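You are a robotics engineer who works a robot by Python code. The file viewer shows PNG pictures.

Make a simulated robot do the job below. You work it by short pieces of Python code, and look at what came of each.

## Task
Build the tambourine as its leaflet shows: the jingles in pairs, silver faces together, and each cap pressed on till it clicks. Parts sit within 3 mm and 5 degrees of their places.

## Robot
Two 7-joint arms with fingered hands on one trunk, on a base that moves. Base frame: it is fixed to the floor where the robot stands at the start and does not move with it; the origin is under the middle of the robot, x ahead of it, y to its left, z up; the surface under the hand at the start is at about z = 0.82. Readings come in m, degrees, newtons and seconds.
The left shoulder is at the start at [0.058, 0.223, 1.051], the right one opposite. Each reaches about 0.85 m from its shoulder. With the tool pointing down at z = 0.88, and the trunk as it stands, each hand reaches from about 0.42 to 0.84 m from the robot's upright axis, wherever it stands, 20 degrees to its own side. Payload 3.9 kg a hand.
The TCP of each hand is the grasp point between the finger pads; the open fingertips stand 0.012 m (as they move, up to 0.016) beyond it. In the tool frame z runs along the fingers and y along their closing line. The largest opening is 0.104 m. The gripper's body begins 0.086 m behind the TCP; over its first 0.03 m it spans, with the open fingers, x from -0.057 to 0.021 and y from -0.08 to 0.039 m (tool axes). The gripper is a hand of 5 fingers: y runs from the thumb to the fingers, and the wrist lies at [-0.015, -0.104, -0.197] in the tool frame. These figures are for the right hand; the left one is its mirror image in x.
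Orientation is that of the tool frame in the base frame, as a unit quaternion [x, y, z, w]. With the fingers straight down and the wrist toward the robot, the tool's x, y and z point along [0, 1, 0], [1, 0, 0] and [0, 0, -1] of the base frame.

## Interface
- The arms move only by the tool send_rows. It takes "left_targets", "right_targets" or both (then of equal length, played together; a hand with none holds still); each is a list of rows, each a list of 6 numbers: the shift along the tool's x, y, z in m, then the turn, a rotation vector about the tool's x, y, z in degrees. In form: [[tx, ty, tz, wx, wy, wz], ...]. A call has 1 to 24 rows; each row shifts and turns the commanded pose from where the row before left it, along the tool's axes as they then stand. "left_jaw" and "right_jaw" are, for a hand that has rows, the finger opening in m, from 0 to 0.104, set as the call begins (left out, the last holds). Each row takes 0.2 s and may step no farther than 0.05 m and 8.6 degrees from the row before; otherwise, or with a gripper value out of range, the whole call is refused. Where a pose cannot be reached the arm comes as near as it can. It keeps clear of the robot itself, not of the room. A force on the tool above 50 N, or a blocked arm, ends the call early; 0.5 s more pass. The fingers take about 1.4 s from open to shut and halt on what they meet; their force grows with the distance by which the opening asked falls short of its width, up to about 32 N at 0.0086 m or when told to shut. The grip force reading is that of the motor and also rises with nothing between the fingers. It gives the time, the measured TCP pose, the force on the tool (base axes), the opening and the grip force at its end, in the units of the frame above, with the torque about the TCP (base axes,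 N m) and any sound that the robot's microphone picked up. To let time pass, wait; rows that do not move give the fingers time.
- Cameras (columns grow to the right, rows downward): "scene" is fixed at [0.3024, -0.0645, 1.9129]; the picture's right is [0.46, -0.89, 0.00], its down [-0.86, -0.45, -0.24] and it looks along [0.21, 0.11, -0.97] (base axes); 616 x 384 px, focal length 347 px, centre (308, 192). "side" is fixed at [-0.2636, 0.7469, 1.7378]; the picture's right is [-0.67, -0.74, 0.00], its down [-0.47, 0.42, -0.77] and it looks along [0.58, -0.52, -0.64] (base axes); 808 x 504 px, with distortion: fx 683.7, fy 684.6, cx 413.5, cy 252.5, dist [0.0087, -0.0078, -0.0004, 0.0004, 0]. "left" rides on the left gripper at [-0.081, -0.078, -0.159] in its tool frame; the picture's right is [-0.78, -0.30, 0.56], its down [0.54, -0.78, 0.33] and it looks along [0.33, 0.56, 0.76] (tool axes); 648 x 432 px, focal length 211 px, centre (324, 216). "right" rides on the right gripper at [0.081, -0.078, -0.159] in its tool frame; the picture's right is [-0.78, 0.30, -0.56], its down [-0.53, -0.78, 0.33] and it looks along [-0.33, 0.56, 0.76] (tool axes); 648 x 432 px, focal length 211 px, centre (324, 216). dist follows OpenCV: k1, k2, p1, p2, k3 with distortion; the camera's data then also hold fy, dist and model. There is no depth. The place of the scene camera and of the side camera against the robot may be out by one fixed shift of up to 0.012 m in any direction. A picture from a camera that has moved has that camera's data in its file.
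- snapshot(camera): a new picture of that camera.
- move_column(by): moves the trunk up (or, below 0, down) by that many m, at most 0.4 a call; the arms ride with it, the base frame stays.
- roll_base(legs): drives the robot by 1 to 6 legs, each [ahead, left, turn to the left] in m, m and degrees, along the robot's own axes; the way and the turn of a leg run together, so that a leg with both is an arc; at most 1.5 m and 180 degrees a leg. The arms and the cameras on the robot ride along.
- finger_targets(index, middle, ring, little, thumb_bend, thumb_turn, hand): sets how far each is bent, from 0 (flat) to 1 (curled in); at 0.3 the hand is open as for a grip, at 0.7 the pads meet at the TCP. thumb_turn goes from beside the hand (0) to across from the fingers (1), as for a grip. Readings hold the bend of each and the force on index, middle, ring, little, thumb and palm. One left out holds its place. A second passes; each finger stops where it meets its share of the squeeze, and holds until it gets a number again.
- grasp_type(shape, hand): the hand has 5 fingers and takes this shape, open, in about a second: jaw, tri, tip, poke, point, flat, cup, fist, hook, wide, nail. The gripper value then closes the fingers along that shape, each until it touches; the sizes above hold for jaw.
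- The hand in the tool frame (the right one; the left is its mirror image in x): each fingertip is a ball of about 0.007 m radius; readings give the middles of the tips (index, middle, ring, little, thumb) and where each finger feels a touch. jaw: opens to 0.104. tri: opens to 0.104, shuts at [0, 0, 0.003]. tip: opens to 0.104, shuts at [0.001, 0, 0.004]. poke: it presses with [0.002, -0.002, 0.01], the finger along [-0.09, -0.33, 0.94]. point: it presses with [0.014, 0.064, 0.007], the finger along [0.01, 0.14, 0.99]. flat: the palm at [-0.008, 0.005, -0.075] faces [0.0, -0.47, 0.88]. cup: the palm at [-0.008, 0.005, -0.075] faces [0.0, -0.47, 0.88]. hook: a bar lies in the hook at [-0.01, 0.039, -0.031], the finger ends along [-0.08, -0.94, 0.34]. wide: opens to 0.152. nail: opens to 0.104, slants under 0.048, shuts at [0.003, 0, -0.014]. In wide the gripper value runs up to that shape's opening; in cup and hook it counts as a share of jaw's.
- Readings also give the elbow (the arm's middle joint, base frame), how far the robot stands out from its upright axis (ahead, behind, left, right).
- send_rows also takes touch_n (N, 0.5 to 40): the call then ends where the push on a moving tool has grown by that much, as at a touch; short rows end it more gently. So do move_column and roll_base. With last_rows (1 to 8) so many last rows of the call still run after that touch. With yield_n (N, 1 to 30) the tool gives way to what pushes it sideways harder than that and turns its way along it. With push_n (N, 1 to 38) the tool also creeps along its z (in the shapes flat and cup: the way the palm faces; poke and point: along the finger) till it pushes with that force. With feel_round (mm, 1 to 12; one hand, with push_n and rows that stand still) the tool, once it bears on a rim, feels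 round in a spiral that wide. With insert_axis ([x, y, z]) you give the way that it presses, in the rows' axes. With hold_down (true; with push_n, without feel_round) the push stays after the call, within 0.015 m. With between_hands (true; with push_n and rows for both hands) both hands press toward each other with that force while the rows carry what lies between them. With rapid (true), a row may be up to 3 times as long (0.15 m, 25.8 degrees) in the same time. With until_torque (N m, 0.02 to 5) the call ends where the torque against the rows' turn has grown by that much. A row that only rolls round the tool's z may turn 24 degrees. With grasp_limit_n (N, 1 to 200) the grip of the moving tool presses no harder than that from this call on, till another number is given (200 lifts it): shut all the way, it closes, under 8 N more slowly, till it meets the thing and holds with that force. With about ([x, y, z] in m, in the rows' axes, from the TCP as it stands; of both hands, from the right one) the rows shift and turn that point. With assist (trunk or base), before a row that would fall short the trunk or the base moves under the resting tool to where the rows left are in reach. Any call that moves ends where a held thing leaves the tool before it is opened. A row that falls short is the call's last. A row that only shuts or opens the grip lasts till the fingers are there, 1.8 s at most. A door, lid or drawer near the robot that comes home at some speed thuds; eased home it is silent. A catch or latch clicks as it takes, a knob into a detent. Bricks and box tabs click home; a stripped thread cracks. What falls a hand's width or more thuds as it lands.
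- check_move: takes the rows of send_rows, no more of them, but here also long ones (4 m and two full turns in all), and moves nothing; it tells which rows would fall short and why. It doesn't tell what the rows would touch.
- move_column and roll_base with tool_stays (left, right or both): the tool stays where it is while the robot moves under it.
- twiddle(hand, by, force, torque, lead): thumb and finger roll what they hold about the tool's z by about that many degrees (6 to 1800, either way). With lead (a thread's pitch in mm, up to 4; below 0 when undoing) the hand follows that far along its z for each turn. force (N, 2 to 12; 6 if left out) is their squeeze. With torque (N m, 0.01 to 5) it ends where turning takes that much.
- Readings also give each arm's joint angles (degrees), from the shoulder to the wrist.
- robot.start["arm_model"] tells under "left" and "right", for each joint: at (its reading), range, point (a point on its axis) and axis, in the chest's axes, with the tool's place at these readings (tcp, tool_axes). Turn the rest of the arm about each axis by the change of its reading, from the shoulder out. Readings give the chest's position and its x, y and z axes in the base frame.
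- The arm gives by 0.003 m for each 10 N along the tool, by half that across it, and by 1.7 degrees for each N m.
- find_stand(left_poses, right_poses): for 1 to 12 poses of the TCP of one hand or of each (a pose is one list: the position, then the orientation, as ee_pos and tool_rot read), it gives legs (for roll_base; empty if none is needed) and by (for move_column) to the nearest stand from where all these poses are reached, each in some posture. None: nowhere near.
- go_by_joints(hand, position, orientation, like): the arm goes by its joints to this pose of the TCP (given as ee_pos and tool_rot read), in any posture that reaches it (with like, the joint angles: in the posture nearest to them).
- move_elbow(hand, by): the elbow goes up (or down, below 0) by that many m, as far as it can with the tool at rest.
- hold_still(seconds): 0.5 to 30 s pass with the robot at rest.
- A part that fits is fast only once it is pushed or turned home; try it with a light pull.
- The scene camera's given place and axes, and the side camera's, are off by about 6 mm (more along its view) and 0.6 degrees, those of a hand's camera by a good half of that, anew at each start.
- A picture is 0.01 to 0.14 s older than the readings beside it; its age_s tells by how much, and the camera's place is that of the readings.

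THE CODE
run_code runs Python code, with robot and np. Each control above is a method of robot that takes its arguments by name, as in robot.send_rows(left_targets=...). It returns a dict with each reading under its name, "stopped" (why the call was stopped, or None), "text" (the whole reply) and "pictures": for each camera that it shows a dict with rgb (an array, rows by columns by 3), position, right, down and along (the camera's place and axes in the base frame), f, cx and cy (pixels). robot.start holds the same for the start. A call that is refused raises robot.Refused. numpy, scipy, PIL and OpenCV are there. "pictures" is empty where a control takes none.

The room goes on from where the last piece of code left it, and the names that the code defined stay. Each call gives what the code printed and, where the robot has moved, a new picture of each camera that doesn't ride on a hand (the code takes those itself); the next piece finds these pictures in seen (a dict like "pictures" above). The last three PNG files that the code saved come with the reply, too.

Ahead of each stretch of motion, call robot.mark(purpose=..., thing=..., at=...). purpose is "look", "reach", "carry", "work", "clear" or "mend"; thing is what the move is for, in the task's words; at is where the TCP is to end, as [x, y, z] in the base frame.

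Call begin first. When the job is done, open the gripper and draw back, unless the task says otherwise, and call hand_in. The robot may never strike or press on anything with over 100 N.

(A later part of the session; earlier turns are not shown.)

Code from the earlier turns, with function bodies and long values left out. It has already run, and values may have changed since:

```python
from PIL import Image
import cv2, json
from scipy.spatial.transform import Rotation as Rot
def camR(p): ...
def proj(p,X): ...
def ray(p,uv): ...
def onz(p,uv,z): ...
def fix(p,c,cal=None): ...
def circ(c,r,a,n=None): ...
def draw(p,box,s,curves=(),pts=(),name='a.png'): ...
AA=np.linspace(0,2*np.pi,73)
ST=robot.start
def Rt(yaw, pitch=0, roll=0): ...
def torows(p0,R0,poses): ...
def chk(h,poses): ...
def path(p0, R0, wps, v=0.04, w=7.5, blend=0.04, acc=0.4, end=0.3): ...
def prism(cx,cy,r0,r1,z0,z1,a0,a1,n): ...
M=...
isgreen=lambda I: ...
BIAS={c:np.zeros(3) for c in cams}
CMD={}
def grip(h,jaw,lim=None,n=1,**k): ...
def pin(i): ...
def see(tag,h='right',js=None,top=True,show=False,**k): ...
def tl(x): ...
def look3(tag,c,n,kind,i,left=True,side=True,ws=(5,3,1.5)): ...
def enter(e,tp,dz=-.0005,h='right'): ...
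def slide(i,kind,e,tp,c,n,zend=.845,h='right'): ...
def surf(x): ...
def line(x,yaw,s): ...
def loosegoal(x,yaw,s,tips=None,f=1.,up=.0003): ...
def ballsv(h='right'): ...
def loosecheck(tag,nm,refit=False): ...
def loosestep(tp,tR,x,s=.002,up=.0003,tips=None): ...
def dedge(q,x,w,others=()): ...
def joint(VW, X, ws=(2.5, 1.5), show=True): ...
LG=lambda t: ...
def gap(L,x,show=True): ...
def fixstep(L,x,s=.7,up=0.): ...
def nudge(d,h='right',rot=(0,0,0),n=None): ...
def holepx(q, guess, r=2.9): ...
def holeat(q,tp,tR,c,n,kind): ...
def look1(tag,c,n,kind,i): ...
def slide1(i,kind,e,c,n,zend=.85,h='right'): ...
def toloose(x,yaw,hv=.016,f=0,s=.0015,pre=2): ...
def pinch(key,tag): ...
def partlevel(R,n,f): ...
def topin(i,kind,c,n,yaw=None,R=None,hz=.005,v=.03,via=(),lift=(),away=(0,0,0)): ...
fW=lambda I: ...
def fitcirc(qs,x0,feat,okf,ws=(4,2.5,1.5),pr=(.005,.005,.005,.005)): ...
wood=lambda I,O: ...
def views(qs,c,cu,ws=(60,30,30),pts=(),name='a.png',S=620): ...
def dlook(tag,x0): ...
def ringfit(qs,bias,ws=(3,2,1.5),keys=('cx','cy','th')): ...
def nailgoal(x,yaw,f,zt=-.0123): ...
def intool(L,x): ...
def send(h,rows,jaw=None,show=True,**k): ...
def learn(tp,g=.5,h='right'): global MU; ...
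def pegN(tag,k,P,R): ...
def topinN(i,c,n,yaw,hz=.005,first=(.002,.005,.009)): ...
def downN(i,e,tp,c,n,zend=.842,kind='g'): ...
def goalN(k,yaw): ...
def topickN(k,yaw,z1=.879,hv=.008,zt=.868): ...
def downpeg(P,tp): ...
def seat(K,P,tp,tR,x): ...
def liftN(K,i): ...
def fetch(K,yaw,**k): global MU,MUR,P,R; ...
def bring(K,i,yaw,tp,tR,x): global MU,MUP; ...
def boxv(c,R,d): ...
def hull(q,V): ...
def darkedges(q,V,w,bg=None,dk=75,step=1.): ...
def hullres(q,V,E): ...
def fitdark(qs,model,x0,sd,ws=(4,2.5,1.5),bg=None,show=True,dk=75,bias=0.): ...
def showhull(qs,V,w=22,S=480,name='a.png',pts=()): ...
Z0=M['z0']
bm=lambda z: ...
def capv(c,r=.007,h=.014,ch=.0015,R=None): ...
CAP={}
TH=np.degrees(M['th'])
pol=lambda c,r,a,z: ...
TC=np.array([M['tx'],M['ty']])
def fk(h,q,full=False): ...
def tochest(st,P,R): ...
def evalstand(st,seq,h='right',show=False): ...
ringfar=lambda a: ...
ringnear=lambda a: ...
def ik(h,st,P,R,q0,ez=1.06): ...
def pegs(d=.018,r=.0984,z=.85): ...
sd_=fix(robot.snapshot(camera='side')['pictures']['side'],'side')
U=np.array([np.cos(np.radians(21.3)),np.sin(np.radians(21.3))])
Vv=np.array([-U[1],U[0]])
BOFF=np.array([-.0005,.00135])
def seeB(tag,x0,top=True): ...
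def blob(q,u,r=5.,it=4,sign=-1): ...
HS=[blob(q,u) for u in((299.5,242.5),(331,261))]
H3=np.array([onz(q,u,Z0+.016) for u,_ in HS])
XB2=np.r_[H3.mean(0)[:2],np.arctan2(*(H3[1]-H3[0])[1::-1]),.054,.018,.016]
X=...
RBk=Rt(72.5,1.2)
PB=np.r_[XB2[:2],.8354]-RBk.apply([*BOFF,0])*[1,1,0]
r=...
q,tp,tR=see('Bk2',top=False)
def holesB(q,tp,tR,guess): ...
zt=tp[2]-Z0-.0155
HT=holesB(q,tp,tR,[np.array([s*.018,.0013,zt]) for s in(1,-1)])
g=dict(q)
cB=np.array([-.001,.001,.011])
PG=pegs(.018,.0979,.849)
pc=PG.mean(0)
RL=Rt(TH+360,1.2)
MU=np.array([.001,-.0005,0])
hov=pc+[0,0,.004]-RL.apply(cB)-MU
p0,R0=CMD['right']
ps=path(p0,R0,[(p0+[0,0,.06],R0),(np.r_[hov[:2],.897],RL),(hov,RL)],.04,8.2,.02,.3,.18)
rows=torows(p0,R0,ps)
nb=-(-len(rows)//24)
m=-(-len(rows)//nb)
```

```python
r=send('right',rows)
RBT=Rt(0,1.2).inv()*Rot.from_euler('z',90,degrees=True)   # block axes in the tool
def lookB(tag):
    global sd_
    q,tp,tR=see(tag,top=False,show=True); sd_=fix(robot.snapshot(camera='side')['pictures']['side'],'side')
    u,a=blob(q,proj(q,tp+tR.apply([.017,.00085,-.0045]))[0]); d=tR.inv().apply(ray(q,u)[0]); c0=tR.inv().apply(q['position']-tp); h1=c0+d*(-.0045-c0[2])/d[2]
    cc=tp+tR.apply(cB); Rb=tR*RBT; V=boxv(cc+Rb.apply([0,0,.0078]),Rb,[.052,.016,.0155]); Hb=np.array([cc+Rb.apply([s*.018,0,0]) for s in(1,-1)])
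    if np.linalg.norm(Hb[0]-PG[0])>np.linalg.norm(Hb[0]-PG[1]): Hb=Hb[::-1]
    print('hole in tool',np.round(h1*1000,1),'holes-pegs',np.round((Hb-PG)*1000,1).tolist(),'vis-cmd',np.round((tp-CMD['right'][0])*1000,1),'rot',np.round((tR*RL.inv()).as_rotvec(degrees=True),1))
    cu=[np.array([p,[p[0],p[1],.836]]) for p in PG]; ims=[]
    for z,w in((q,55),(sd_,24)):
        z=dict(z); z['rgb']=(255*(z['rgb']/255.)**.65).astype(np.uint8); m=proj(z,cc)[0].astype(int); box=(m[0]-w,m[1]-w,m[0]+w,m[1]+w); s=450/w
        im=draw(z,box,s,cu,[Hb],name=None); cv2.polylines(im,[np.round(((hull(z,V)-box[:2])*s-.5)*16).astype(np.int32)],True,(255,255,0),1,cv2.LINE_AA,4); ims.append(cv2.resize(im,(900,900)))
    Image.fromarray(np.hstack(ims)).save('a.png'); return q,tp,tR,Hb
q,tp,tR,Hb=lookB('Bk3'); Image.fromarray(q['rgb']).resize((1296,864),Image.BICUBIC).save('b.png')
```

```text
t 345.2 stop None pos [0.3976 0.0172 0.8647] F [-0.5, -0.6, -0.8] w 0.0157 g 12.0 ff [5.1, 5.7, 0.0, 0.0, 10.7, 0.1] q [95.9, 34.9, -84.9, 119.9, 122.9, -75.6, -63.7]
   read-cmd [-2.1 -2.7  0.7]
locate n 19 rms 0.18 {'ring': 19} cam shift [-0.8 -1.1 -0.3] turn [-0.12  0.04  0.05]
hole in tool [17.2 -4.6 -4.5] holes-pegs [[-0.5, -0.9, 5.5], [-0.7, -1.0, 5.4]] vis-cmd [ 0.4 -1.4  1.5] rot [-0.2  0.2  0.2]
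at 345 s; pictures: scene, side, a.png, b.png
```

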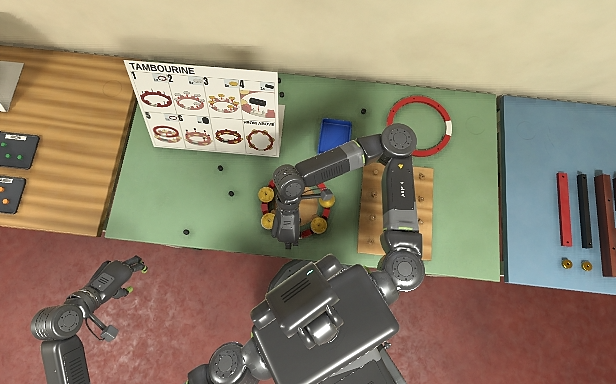

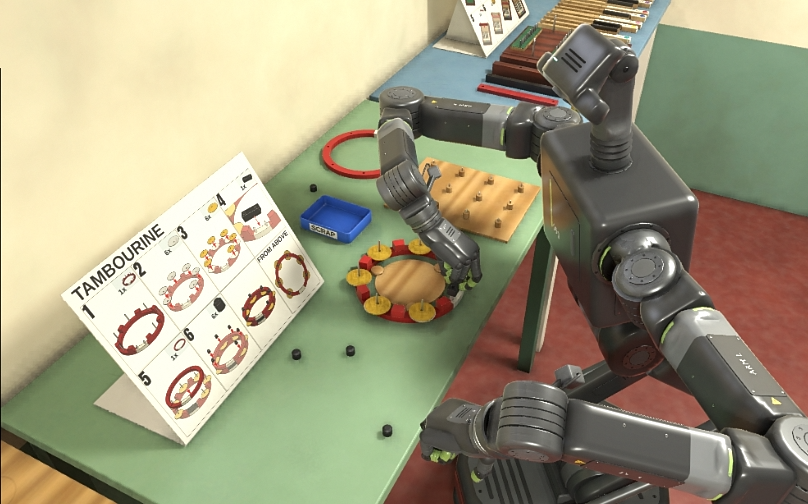

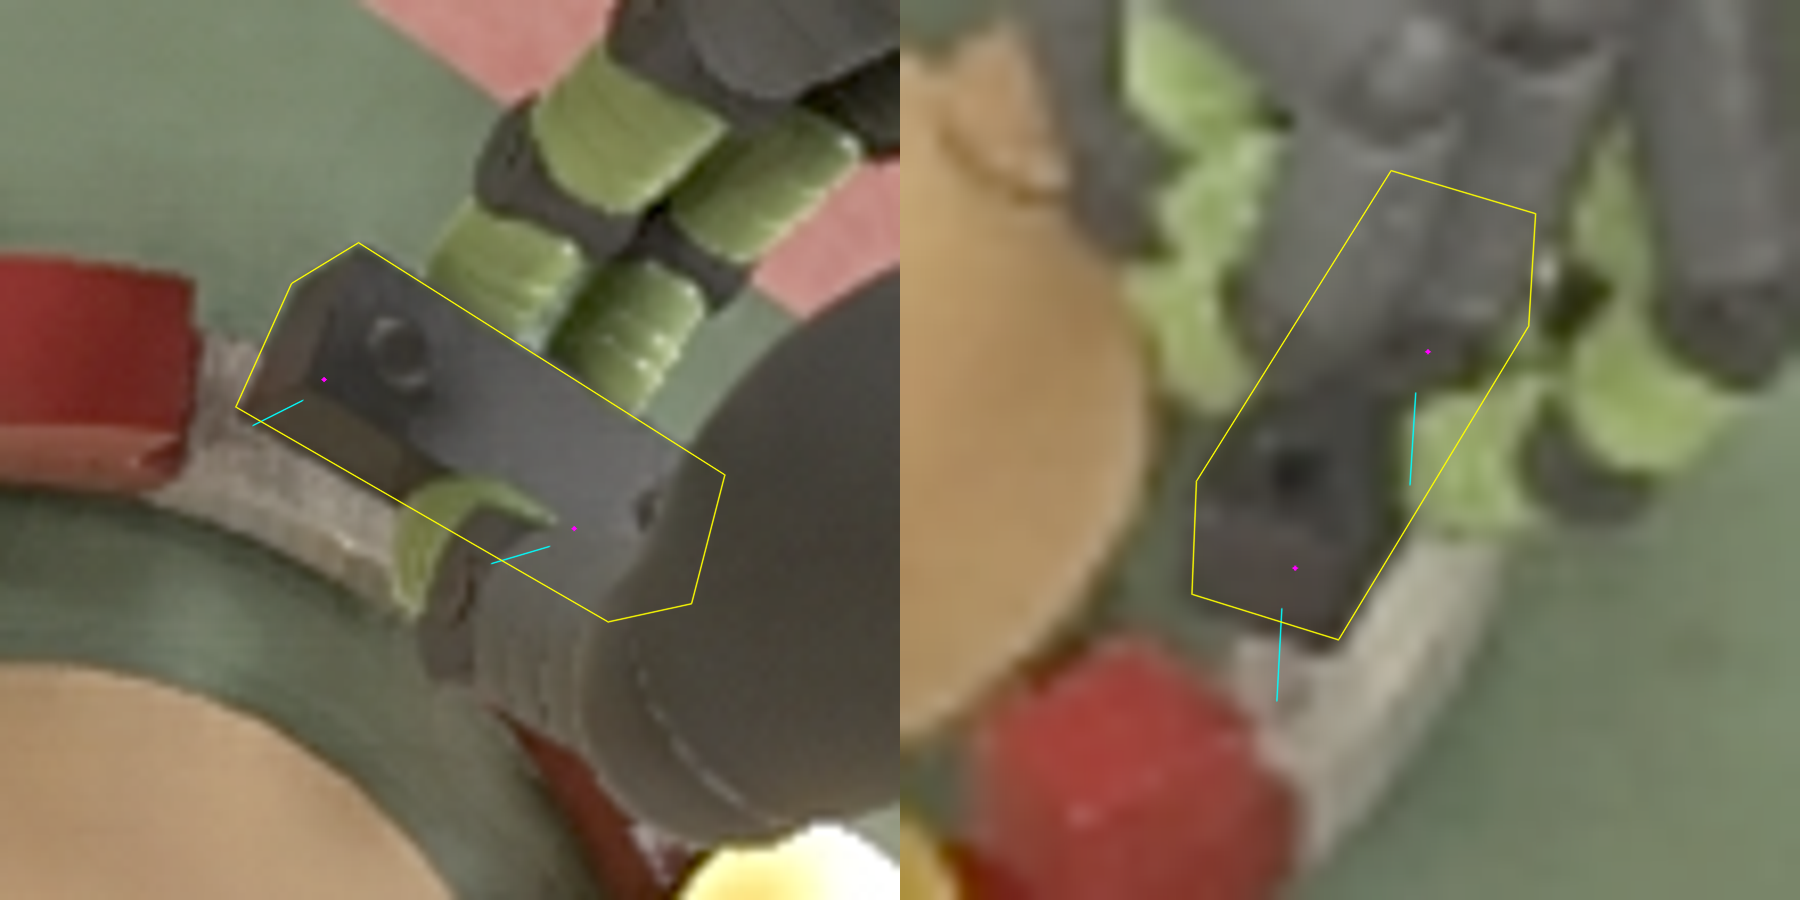

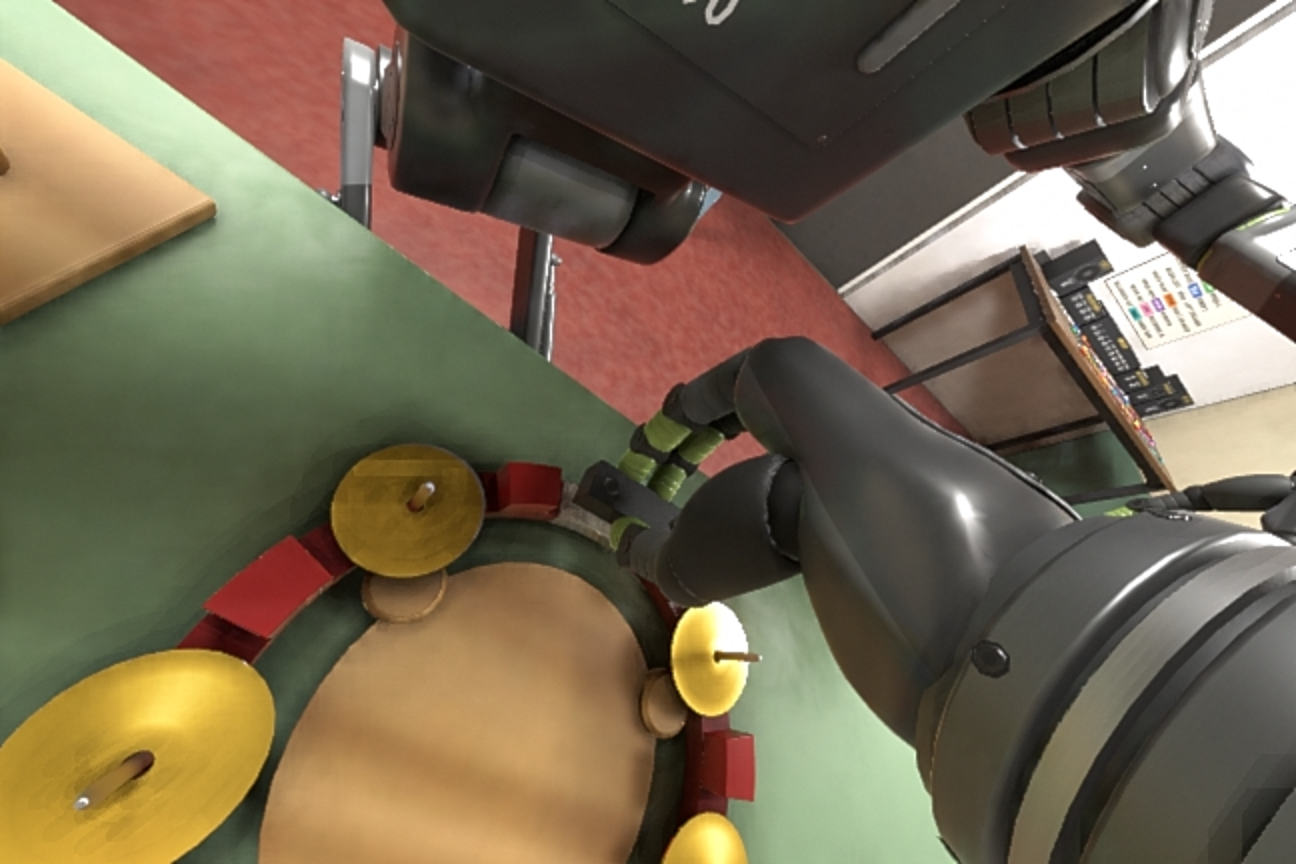

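```python
def overlay(q,box,s,name='a.png',extra=()):
    cu=[np.array([pin(i)+[0,0,.001],pin(i)-[0,0,.024]]) for i in range(1,7)]
    for i in range(7):
        a=M['th']+(i+.5)*2*np.pi/7; cu.append(np.array([pol((M['cx'],M['cy']),r,np.degrees(a+s_*M['pw']),.8518) for r,s_ in((M['ri'],-1),(M['ro'],-1),(M['ro'],0),(M['ro'],1),(M['ri'],1),(M['ri'],0),(M['ri'],-1))]))
    cu=[c_ for c_ in cu if ((c_-q['position'])@camR(q)[2]).min()>.03]
    z=dict(q); z['rgb']=(255*(q['rgb']/255.)**.7).astype(np.uint8); return draw(z,box,s,cu+list(extra),name=name)
overlay(q,(20,210,400,432),4.5); overlay(sd_,(340,225,480,330),8,'b.png');
```

```text
at 345 s; pictures: a.png, b.png
```

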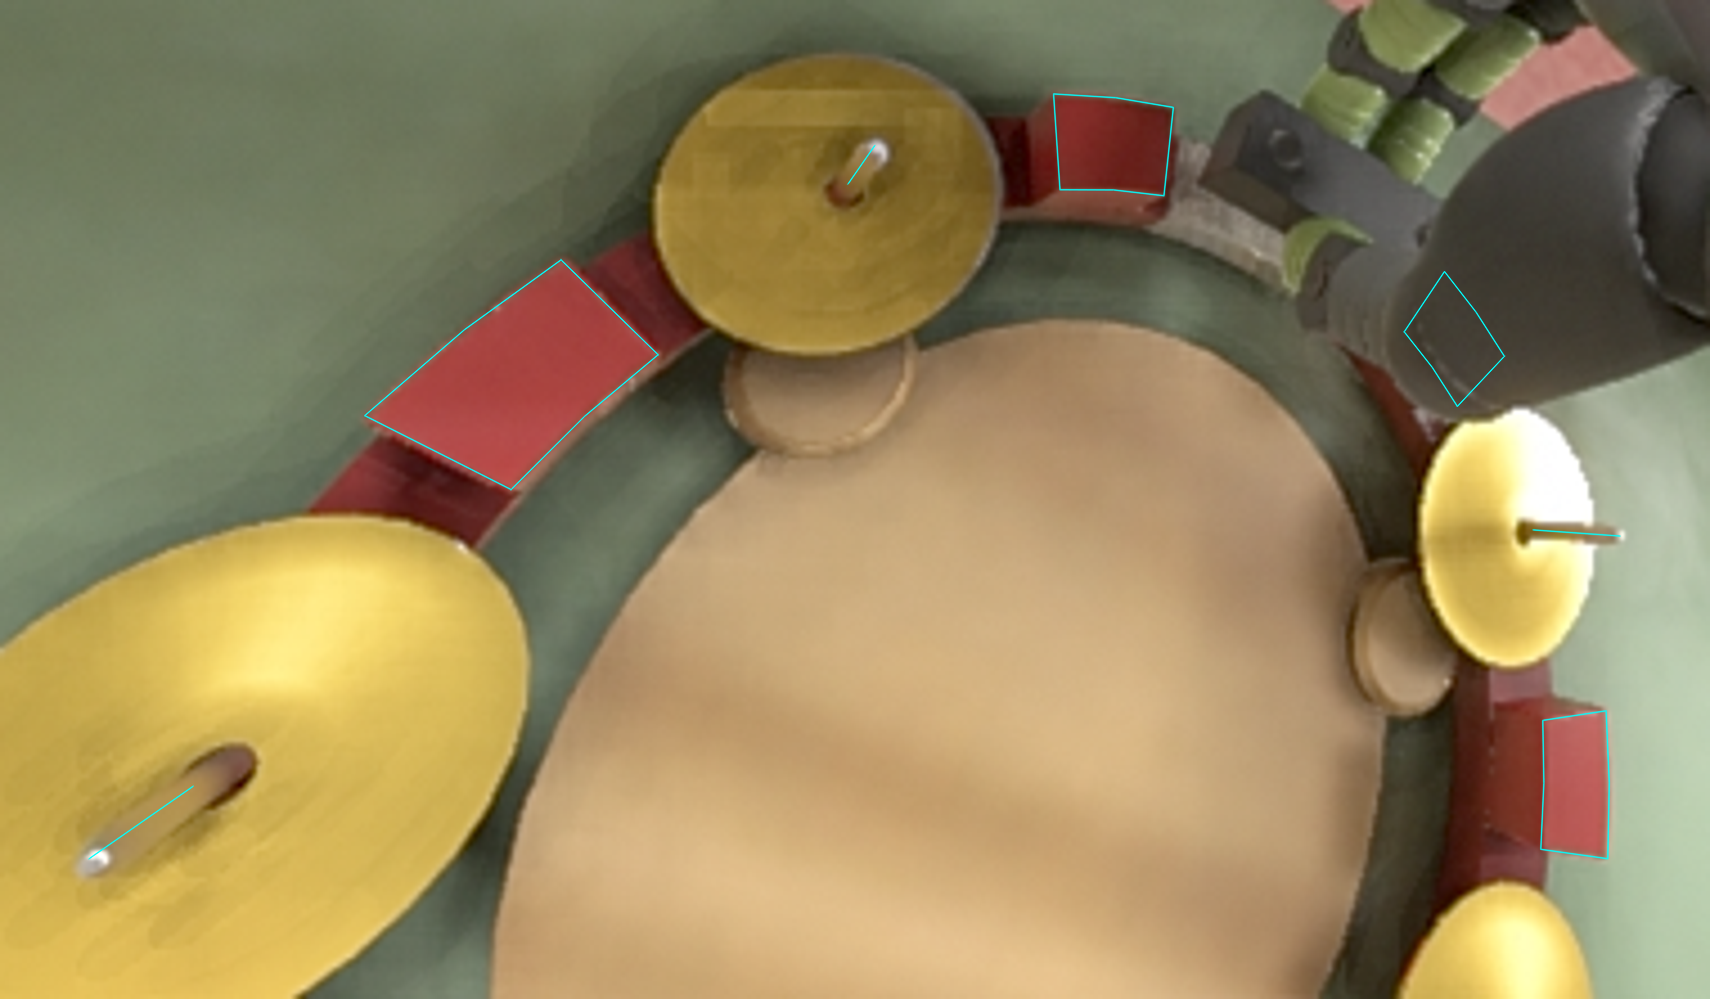

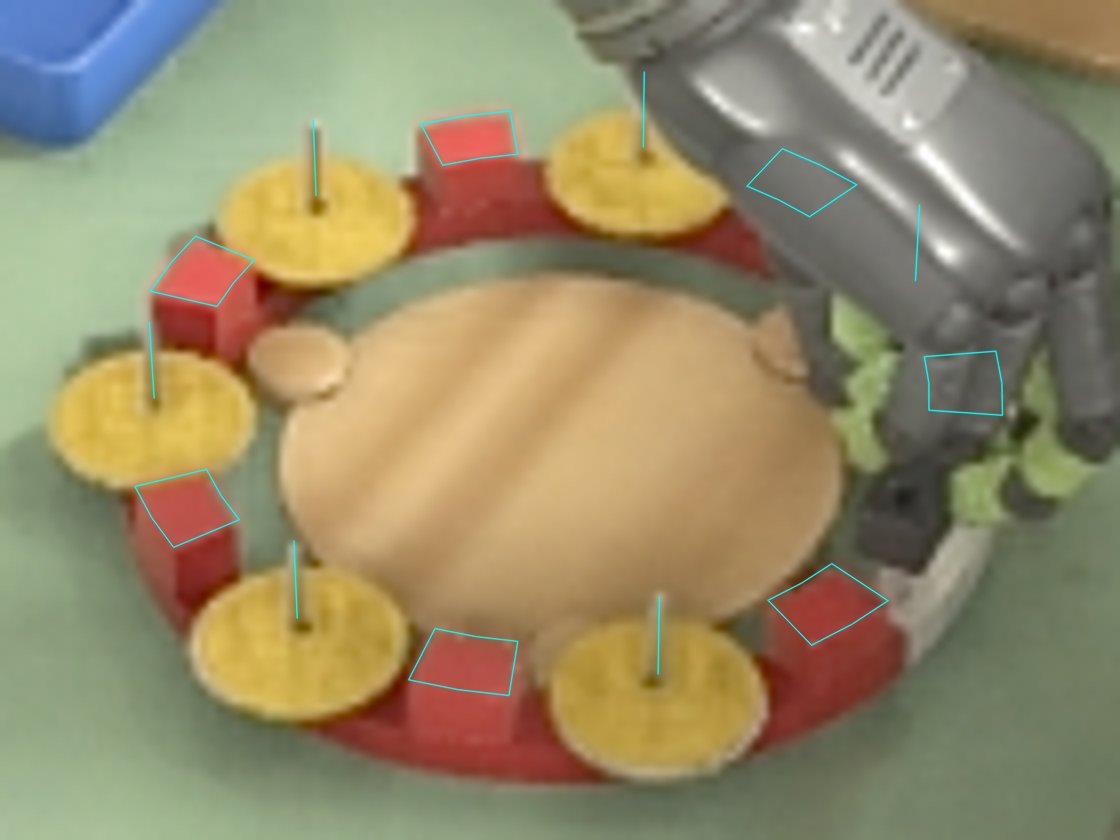

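```python
p0,R0=CMD['right']; lat=np.array([.0004,.0007,0]); dz=tp[2]-.847
zs=[.0012,.003,.005,.007,.0095,.0125,.015,.017,dz-.0005,dz+.0008,dz+.002]
robot.mark(purpose='carry',thing='grip block onto its pegs',at=[float(p0[0]),float(p0[1]),.847])
r=send('right',torows(p0,R0,[(p0+lat*min(1,(j+1)/2)-[0,0,z],R0) for j,z in enumerate(zs)]),touch_n=5)
print([l for l in r['text'].split('\n') if 'sound' in l or 'torque' in l]); q,tp,tR,Hb=lookB('Bk4')
```

```text
t 348.2 stop stopped in row 11 (right hand): the force on the tool changed by as much as was asked; the commanded pose now lies on the row's line, as far along as the tool got pos [0.4003 0.0193 0.8478] F [-0.8, -1.4, 0.9] w 0.0157 g 11.5 ff [5.3, 5.3, 0.0, 0.0, 10.0, 0.1] q [93.7, 35.1, -85.9, 119.5, 120.5, -75.0, -64.9]
   read-cmd [0. 0. 0.]
['left_ft_torque: [0.0, 0.04, 0.01]', 'right_ft_torque: [0.02, -0.03, -0.02]']
locate n 14 rms 0.13 {'ring': 14} cam shift [-1.1 -1.7  0.1] turn [-0.01  0.08  0.19]
hole in tool [15.   1.5 -4.5] holes-pegs [[0.5, -0.4, -12.7], [0.3, -0.4, -12.7]] vis-cmd [ 1.1 -1.6 -0.6] rot [-0.   0.2  0.3]
at 348 s; pictures: scene, side, a.png
```

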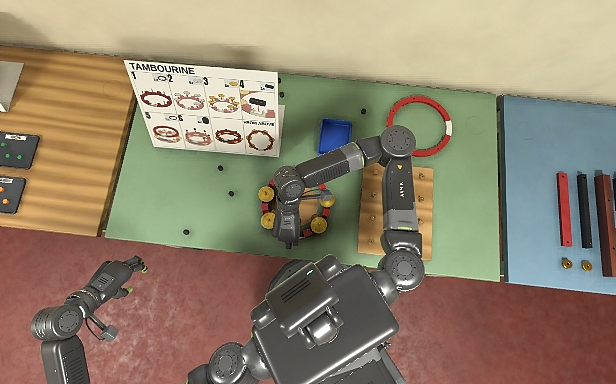

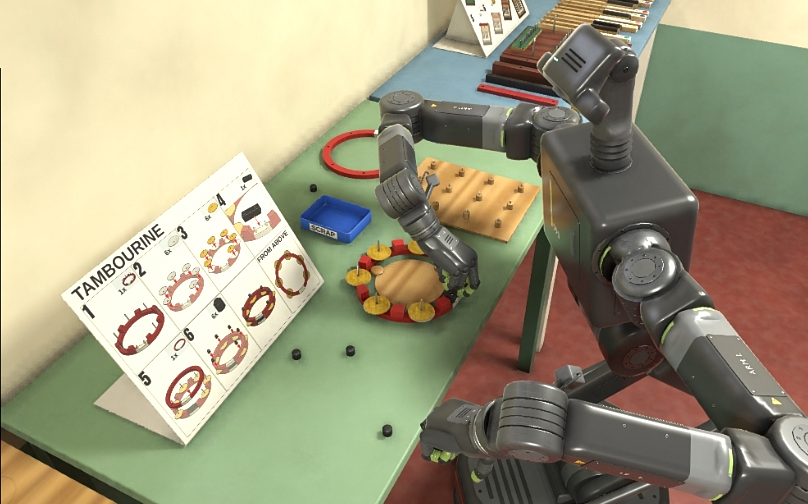

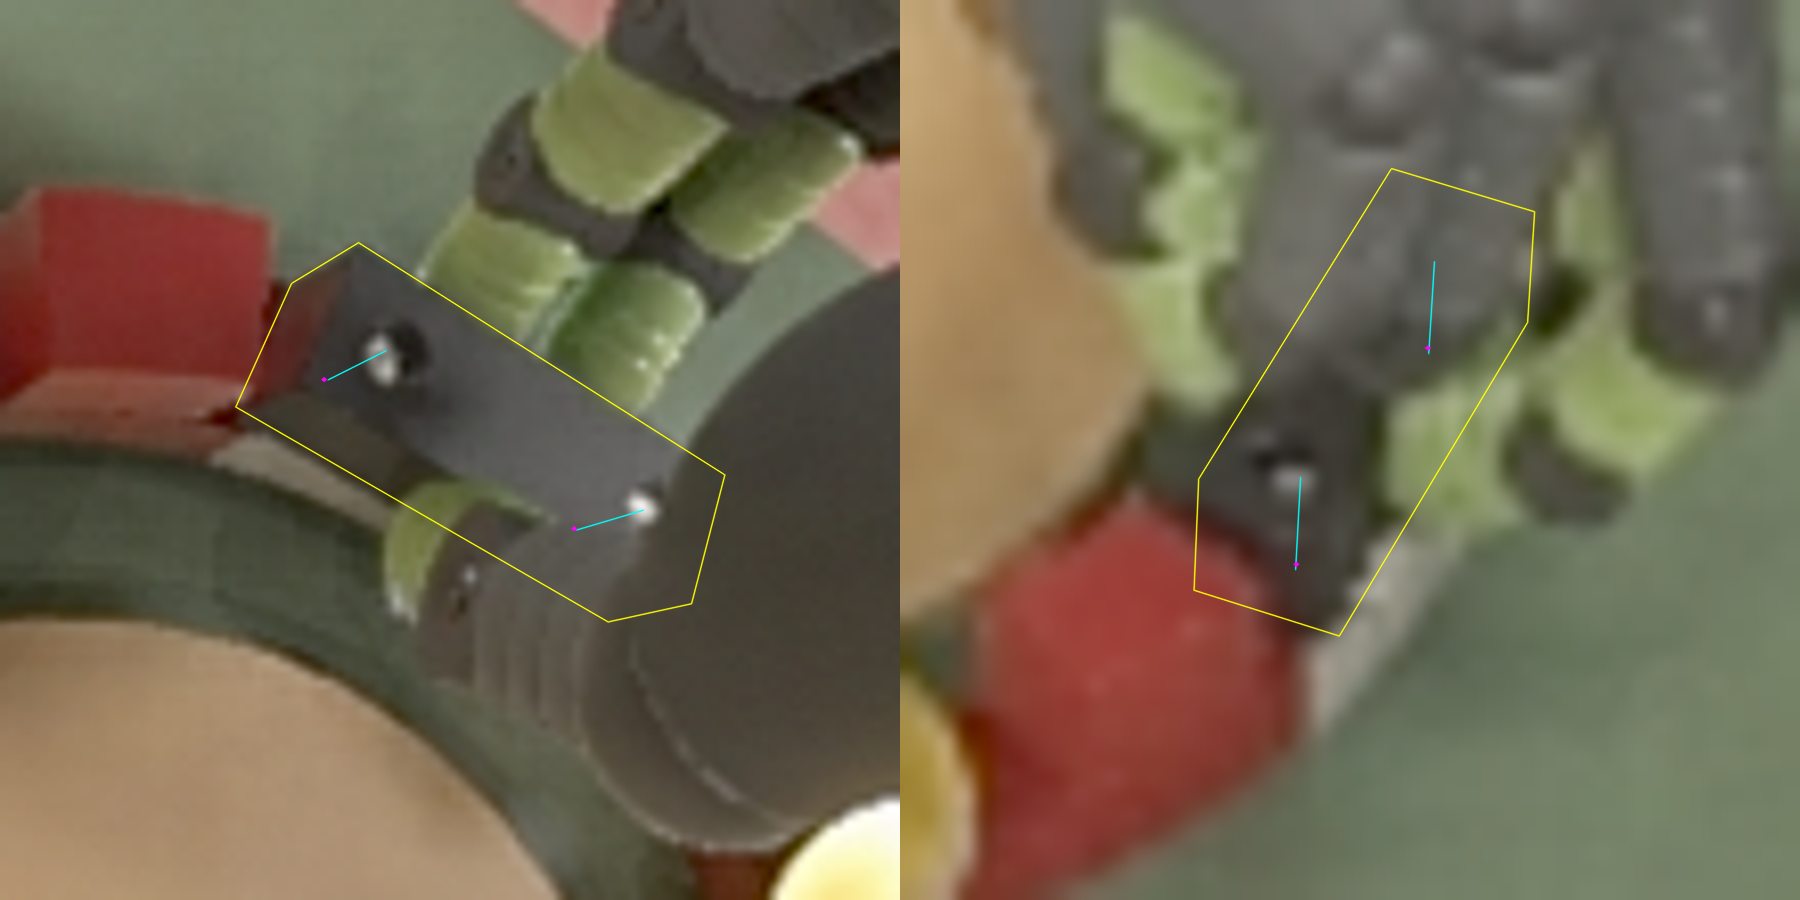

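```python
def tholes(c,R,z=None):
    z=M['ht'] if z is None else z; a=np.arange(1,7)*2*np.pi/7; return np.asarray(c)+R.apply(np.c_[.1*np.cos(a),.1*np.sin(a),np.full(6,z)])
TR0=Rot.from_euler('z',-67.9,degrees=True); HT0=tholes(np.r_[TC,Z0],TR0)
obs=[]
for t in('g02a','g02b','g12a','g10a'):
    q_=LG(t)['q']
    for i,X in enumerate(HT0):
        u0=proj(q_,X)[0]
        if not(8<u0[0]<640 and 8<u0[1]<424): continue
        g=dict(q_); g['rgb']=np.repeat(q_['rgb'][...,:1],3,2); dist=np.linalg.norm(X-q_['position']); u,a=blob(g,u0,r=max(2.2,.95/dist*.9))
        Y=onz(q_,u,Z0+M['ht']); obs.append((t,i,u,Y)); print(t,i+1,np.round(u-u0,1),np.round((Y-X)[:2]*1000,1),round(a,1))
q_=LG('g02a')['q']; cu=[circ(np.r_[TC,Z0+z],r,AA) for r in(M['ri'],M['ro']) for z in(0,M['ht'])]
draw(q_,(160,0,370,190),7,cu+[circ(X,.003,AA) for X in HT0]);
```

```text
g02a 1 [ 0.3 -0. ] [ 0.6 -0.4] 4.9
g02a 2 [ 0.2 -0.1] [ 0.5 -0.1] 7.8
g02a 3 [ 0.  -0.2] [0.2 0.1] 16.4
g02a 4 [-0.3 -0.2] [-0.   0.2] 28.5
g02a 5 [-0.3  0. ] [-0.2  0.2] 19.7
g02a 6 [-0.1  0.1] [-0.2  0.1] 8.1
g02b 1 [ 0.2 -0. ] [ 0.5 -0.3] 4.5
g02b 2 [ 0.1 -0.3] [0.8 0.1] 7.5
g02b 3 [ 0.2 -0.2] [0.6 0. ] 16.2
g02b 4 [-0.  -0.1] [0.1 0.1] 27.2
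g02b 5 [-0.4 -0. ] [-0.2  0.3] 20.0
g02b 6 [-0.   0.1] [-0.2  0. ] 8.5
g12a 1 [ 0.5 -0.1] [ 1.3 -0.5] 4.4
g12a 4 [ 0.  -0.3] [0.4 0.2] 17.9
g12a 5 [-0.2 -0.2] [0.1 0.3] 13.8
g12a 6 [-0.1 -0.1] [0.1 0.2] 7.0
g10a 1 [0.4 0. ] [ 0.9 -0.9] 3.5
g10a 2 [0.5 0.1] [ 0.9 -0.9] 4.9
g10a 3 [ 0.3 -0.2] [ 0.9 -0.3] 6.5
g10a 4 [ 0.  -0.1] [ 0.3 -0. ] 7.3
g10a 5 [-0.1  0. ] [-0.1  0.2] 5.6
g10a 6 [0.1 0.2] [-0.3 -0.2] 3.8
at 348 s; pictures: a.png
```

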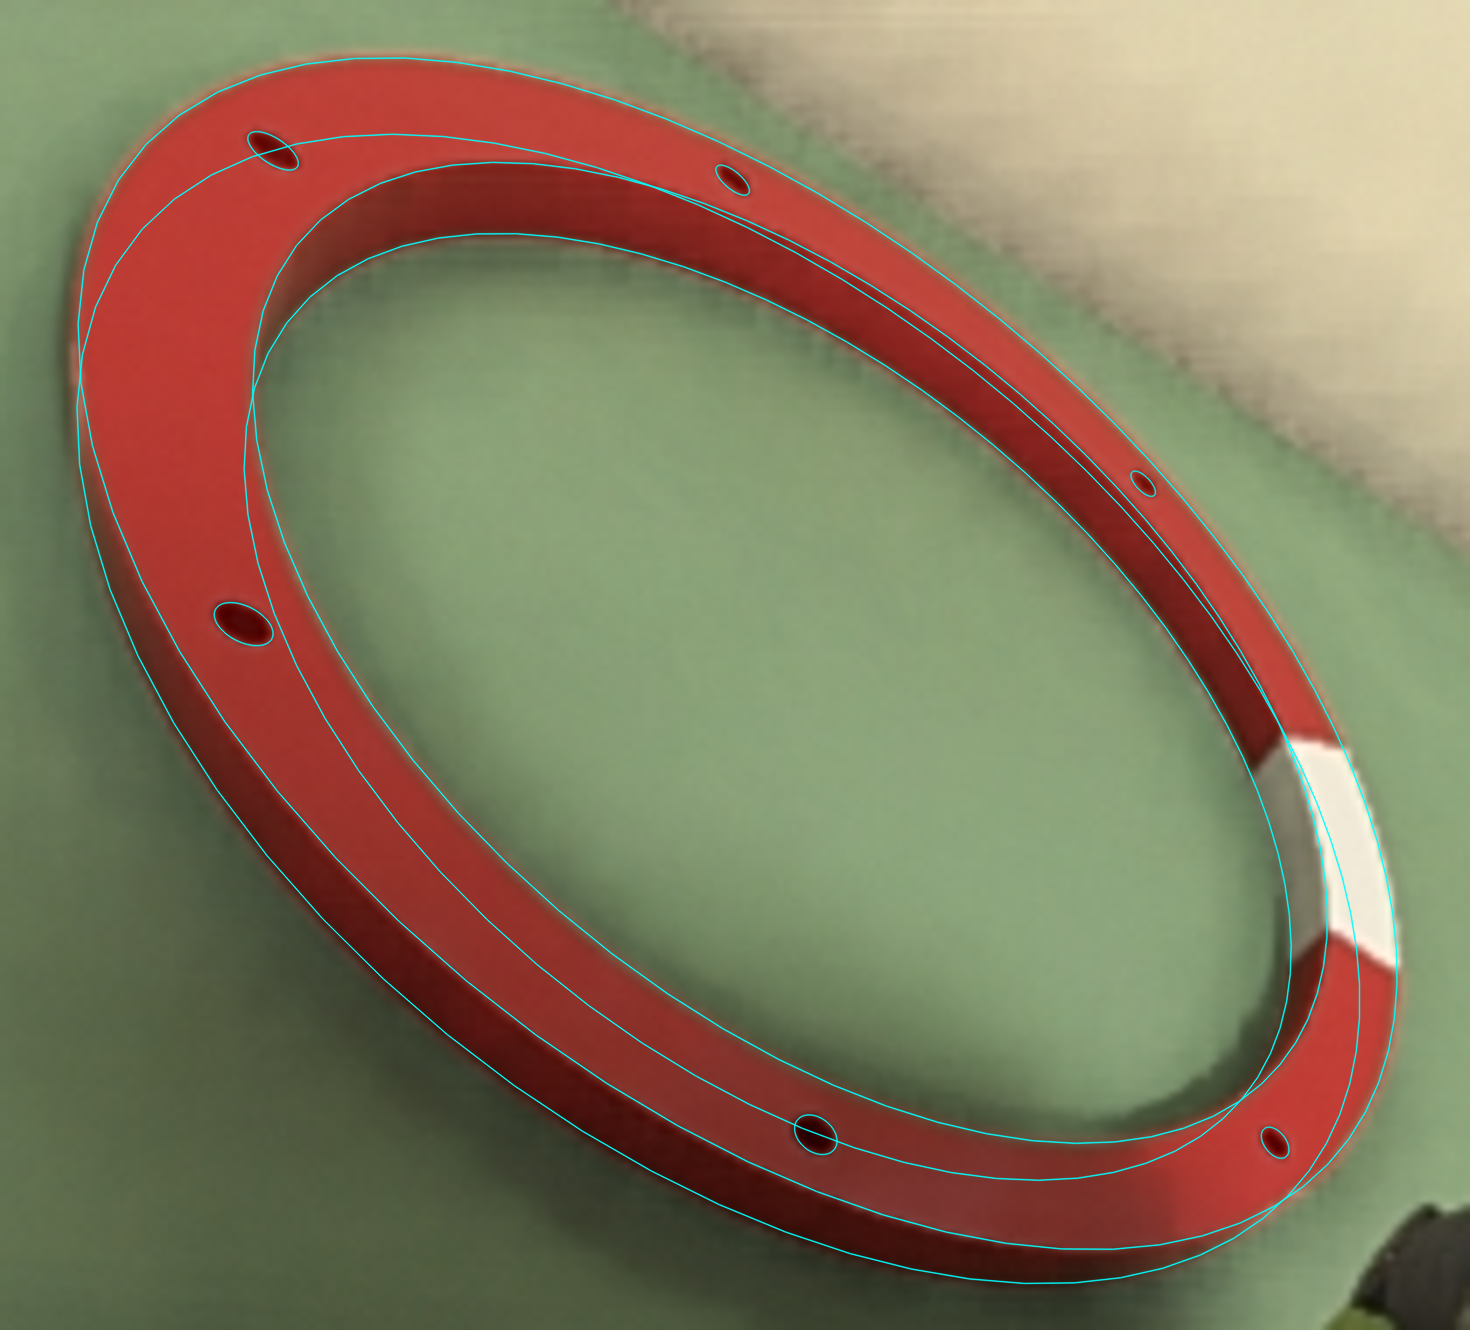

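```python
AL=122.; RR=Rt(AL,2.8); GR=pol(TC,.0998,AL,0); PR=np.r_[GR[:2],.8345]-RR.apply([-.0003,.0010,0])*[1,1,0]
p0,R0=CMD['right']; MU=np.array([.001,-.001,-.0003])
robot.mark(purpose='clear',thing='grip block',at=[float(p0[0]),float(p0[1]),.895])
r=send('right',[[0.]*6],.038,show=False)
robot.mark(purpose='reach',thing='top ring',at=[float(v) for v in PR])
ps=path(p0,R0,[([p0[0],p0[1],.902],R0),(np.r_[PR[:2]-MU[:2],.88],RR),(PR-MU+[0,0,.007],RR)],.044,8,.018,.4,.18); print(len(ps))
print(chk('right',ps[::2]+[ps[-1]]).split('\n')[0])
r=send('right',torows(p0,R0,ps))
q,tp,tR=see('T1',show=True); print('rim in tool',tR.inv().apply(np.r_[GR[:2],Z0]-tp)*1000,'vis-cmd',(tp-CMD['right'][0])*1000,(RR.inv()*tR).as_rotvec(degrees=True),np.array(ST['right_fingertips'])[[0,1,4]]*1000)
Image.fromarray(q['rgb']).resize((1296,864),Image.BICUBIC).save('b.png')
sd_=fix(robot.snapshot(camera='side')['pictures']['side'],'side'); overlay(sd_,(340,225,480,330),9);
```

```text
16
every row is in reach
t 354.0 stop None pos [ 0.8692 -0.1     0.8393] F [0.7, 0.1, 0.4] w 0.039 g 0.0 ff [0.0, 0.1, 0.0, 0.0, 0.1, 0.1] q [82.0, 83.2, -75.0, 74.6, 127.4, -77.7, -78.9]
   read-cmd [ 0.2 -0.3 -2.5]
locate n 74 rms 0.18 {'ring': 14, 'top': 60} cam shift [ 0.7 -1.8  0.4] turn [-0.08  0.09  0.21]
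rim in tool [ 0.3581  0.6488 14.065 ] vis-cmd [ 1.7278 -0.8932 -3.4159] [ 0.1613  0.0527 -0.2559] [[  8.3  26.1   4. ]
 [ -8.2  26.4   4.5]
 [  0.2 -26.4   2.8]]
at 354 s; pictures: scene, side, b.png, a.png
```

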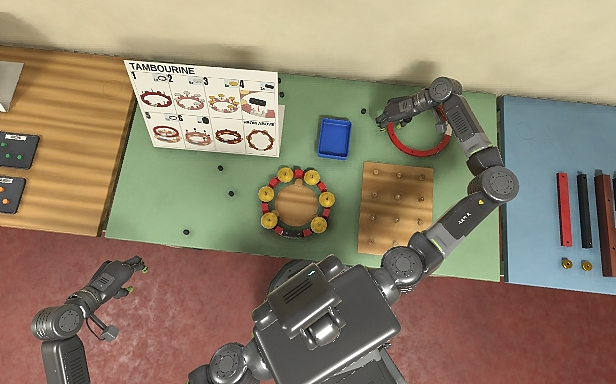

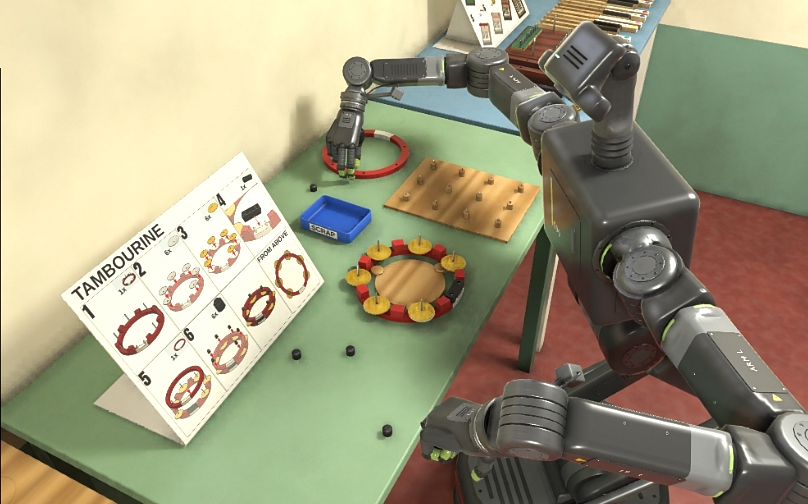

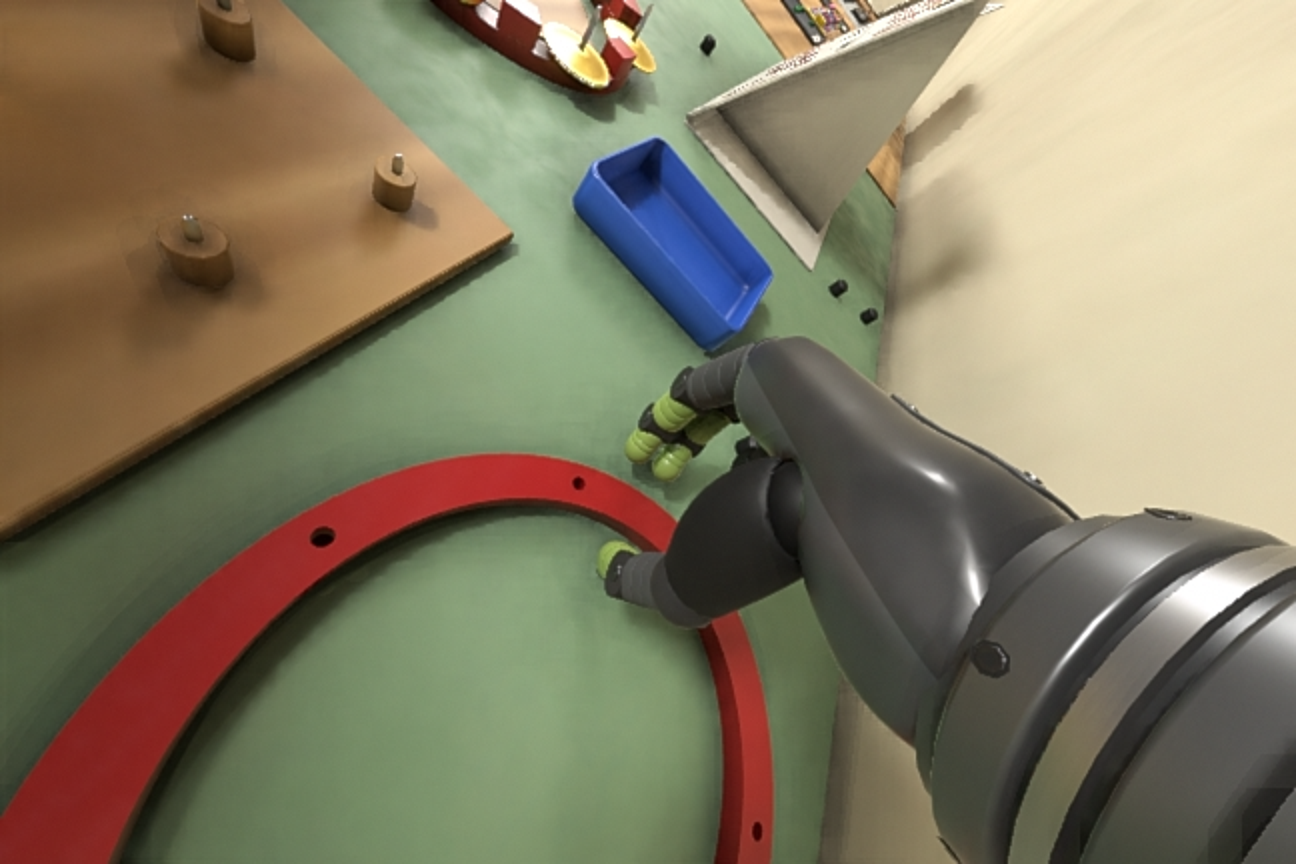

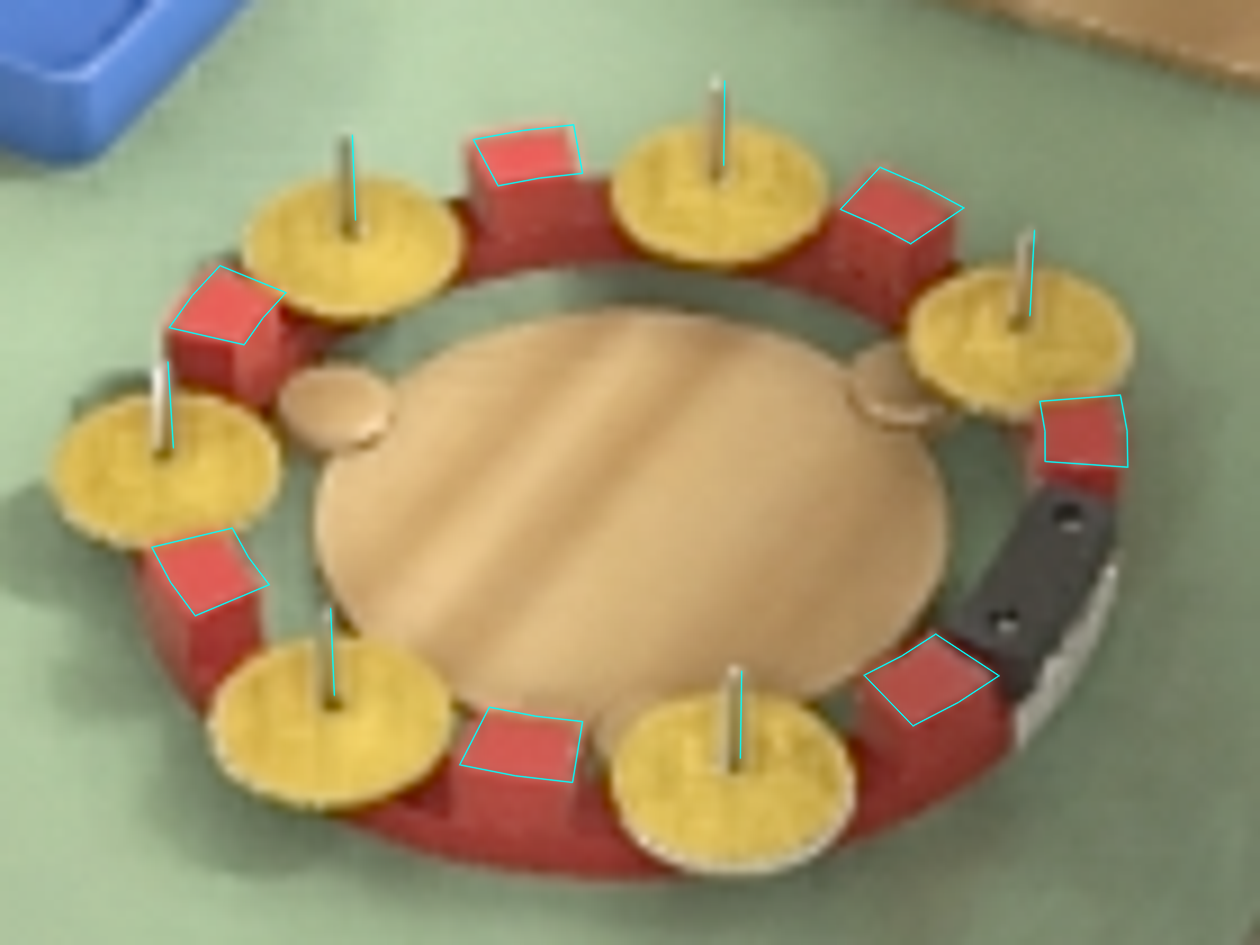

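```python
sc_=fix(robot.snapshot(camera='scene')['pictures']['scene'],'scene'); SD1,SC1=sd_,sc_
for nm,qq,bb in (('side',[sd_],[BIAS['side'][2]]),('scene',[sc_],[BIAS['scene'][2]]),('both',[sd_,sc_],[BIAS['side'][2],BIAS['scene'][2]])):
    print(nm,end=' '); m=ringfit(qq,bb)
M.update({k:m[k] for k in('cx','cy','th')})
r=send('right',[[0,-.0002,.0015,0,0,0],[0,0,.0012,0,0,0]]+[[0,0,.0008,0,0,0]]*4,.029,touch_n=1.5)
print(r.get('right_touch'))
q,tp,tR=see('T2'); print('rim in tool',tR.inv().apply(np.r_[GR[:2],Z0]-tp)*1000,tp,np.array(ST['right_fingertips'])[[0,1,4]]*1000)
```

```text
side ring shift mm 0.5 1.4 turn -0.24 [77] [0.3  0.24 0.27]
scene ring shift mm 1.2 1.2 turn 0.85 [170] [0.29 0.22 0.89]
both ring shift mm 0.7 1.3 turn -0.2 [77, 181] [0.2  0.16 0.23]
t 355.7 stop None pos [ 0.8701 -0.0993  0.8336] F [0.0, -0.2, -0.7] w 0.03 g 0.0 ff [0.0, 0.1, 0.0, 0.0, 0.0, 0.1] q [81.5, 83.1, -75.2, 74.2, 127.6, -77.2, -79.5]
   read-cmd [ 1.2  0.3 -2.3]
None
rim in tool [1.565  1.5824 9.3666] [ 0.8721 -0.1006  0.8336] [[  9.4  20.8   4. ]
 [ -7.9  20.9   4.7]
 [ -0.2 -21.3   2.7]]
at 356 s; pictures: scene, side
```

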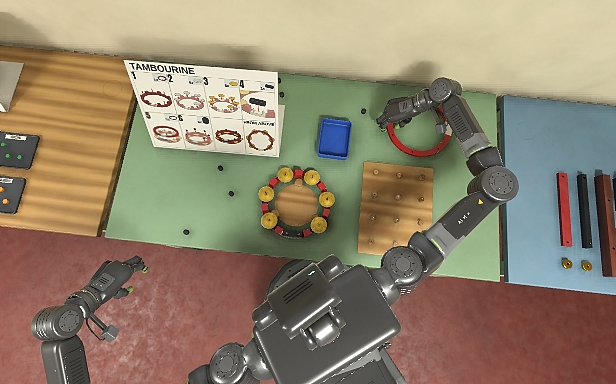

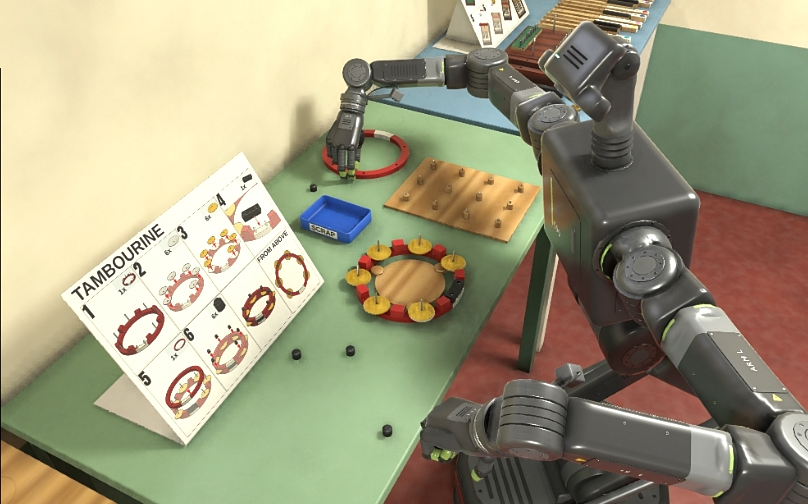

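```python
r=send('right',[[.0012,.0003,.0005,0,0,0],[0.]*6,[0.]*6],.0,grasp_limit_n=200)
print(r.get('right_touch'),np.array(ST['right_fingertips'])[[0,1,4]]*1000,r['right_ft_torque'])
def tprisms(c,R,full=False):
    a0=.29; o=[]
    for pr in [prism(0,0,M['ri'],M['ro'],0,M['ht'],a0,2*np.pi-a0,90)]: o.append(pr)
    return o
q,tp,tR=see('T3',top=False); cu=[circ(np.r_[TC,Z0+M['ht']],r_,AA) for r_ in(M['ri'],M['ro'])]
draw(q,(0,170,420,432),4,cu+[circ(X,.003,AA) for X in HT0]);
```

```text
t 356.8 stop None pos [ 0.8668 -0.1002  0.8331] F [-0.2, 1.3, -0.1] w 0.0155 g 27.6 ff [1.4, 0.8, 0.0, 0.0, 2.1, 0.1] q [81.2, 83.5, -75.2, 75.1, 127.7, -76.8, -79.3]
   read-cmd [-1.  -0.2 -2.3]
[[0.009, 0.0066, 0.0044], [-0.0078, 0.007, 0.0045], None, None, [0.001, -0.0122, 0.0025]] [[  8.9  11.6   4.3]
 [ -9.   13.    4. ]
 [  0.5 -18.4   2.9]] [-0.02, -0.01, -0.05]
at 357 s; pictures: scene, side, a.png
```

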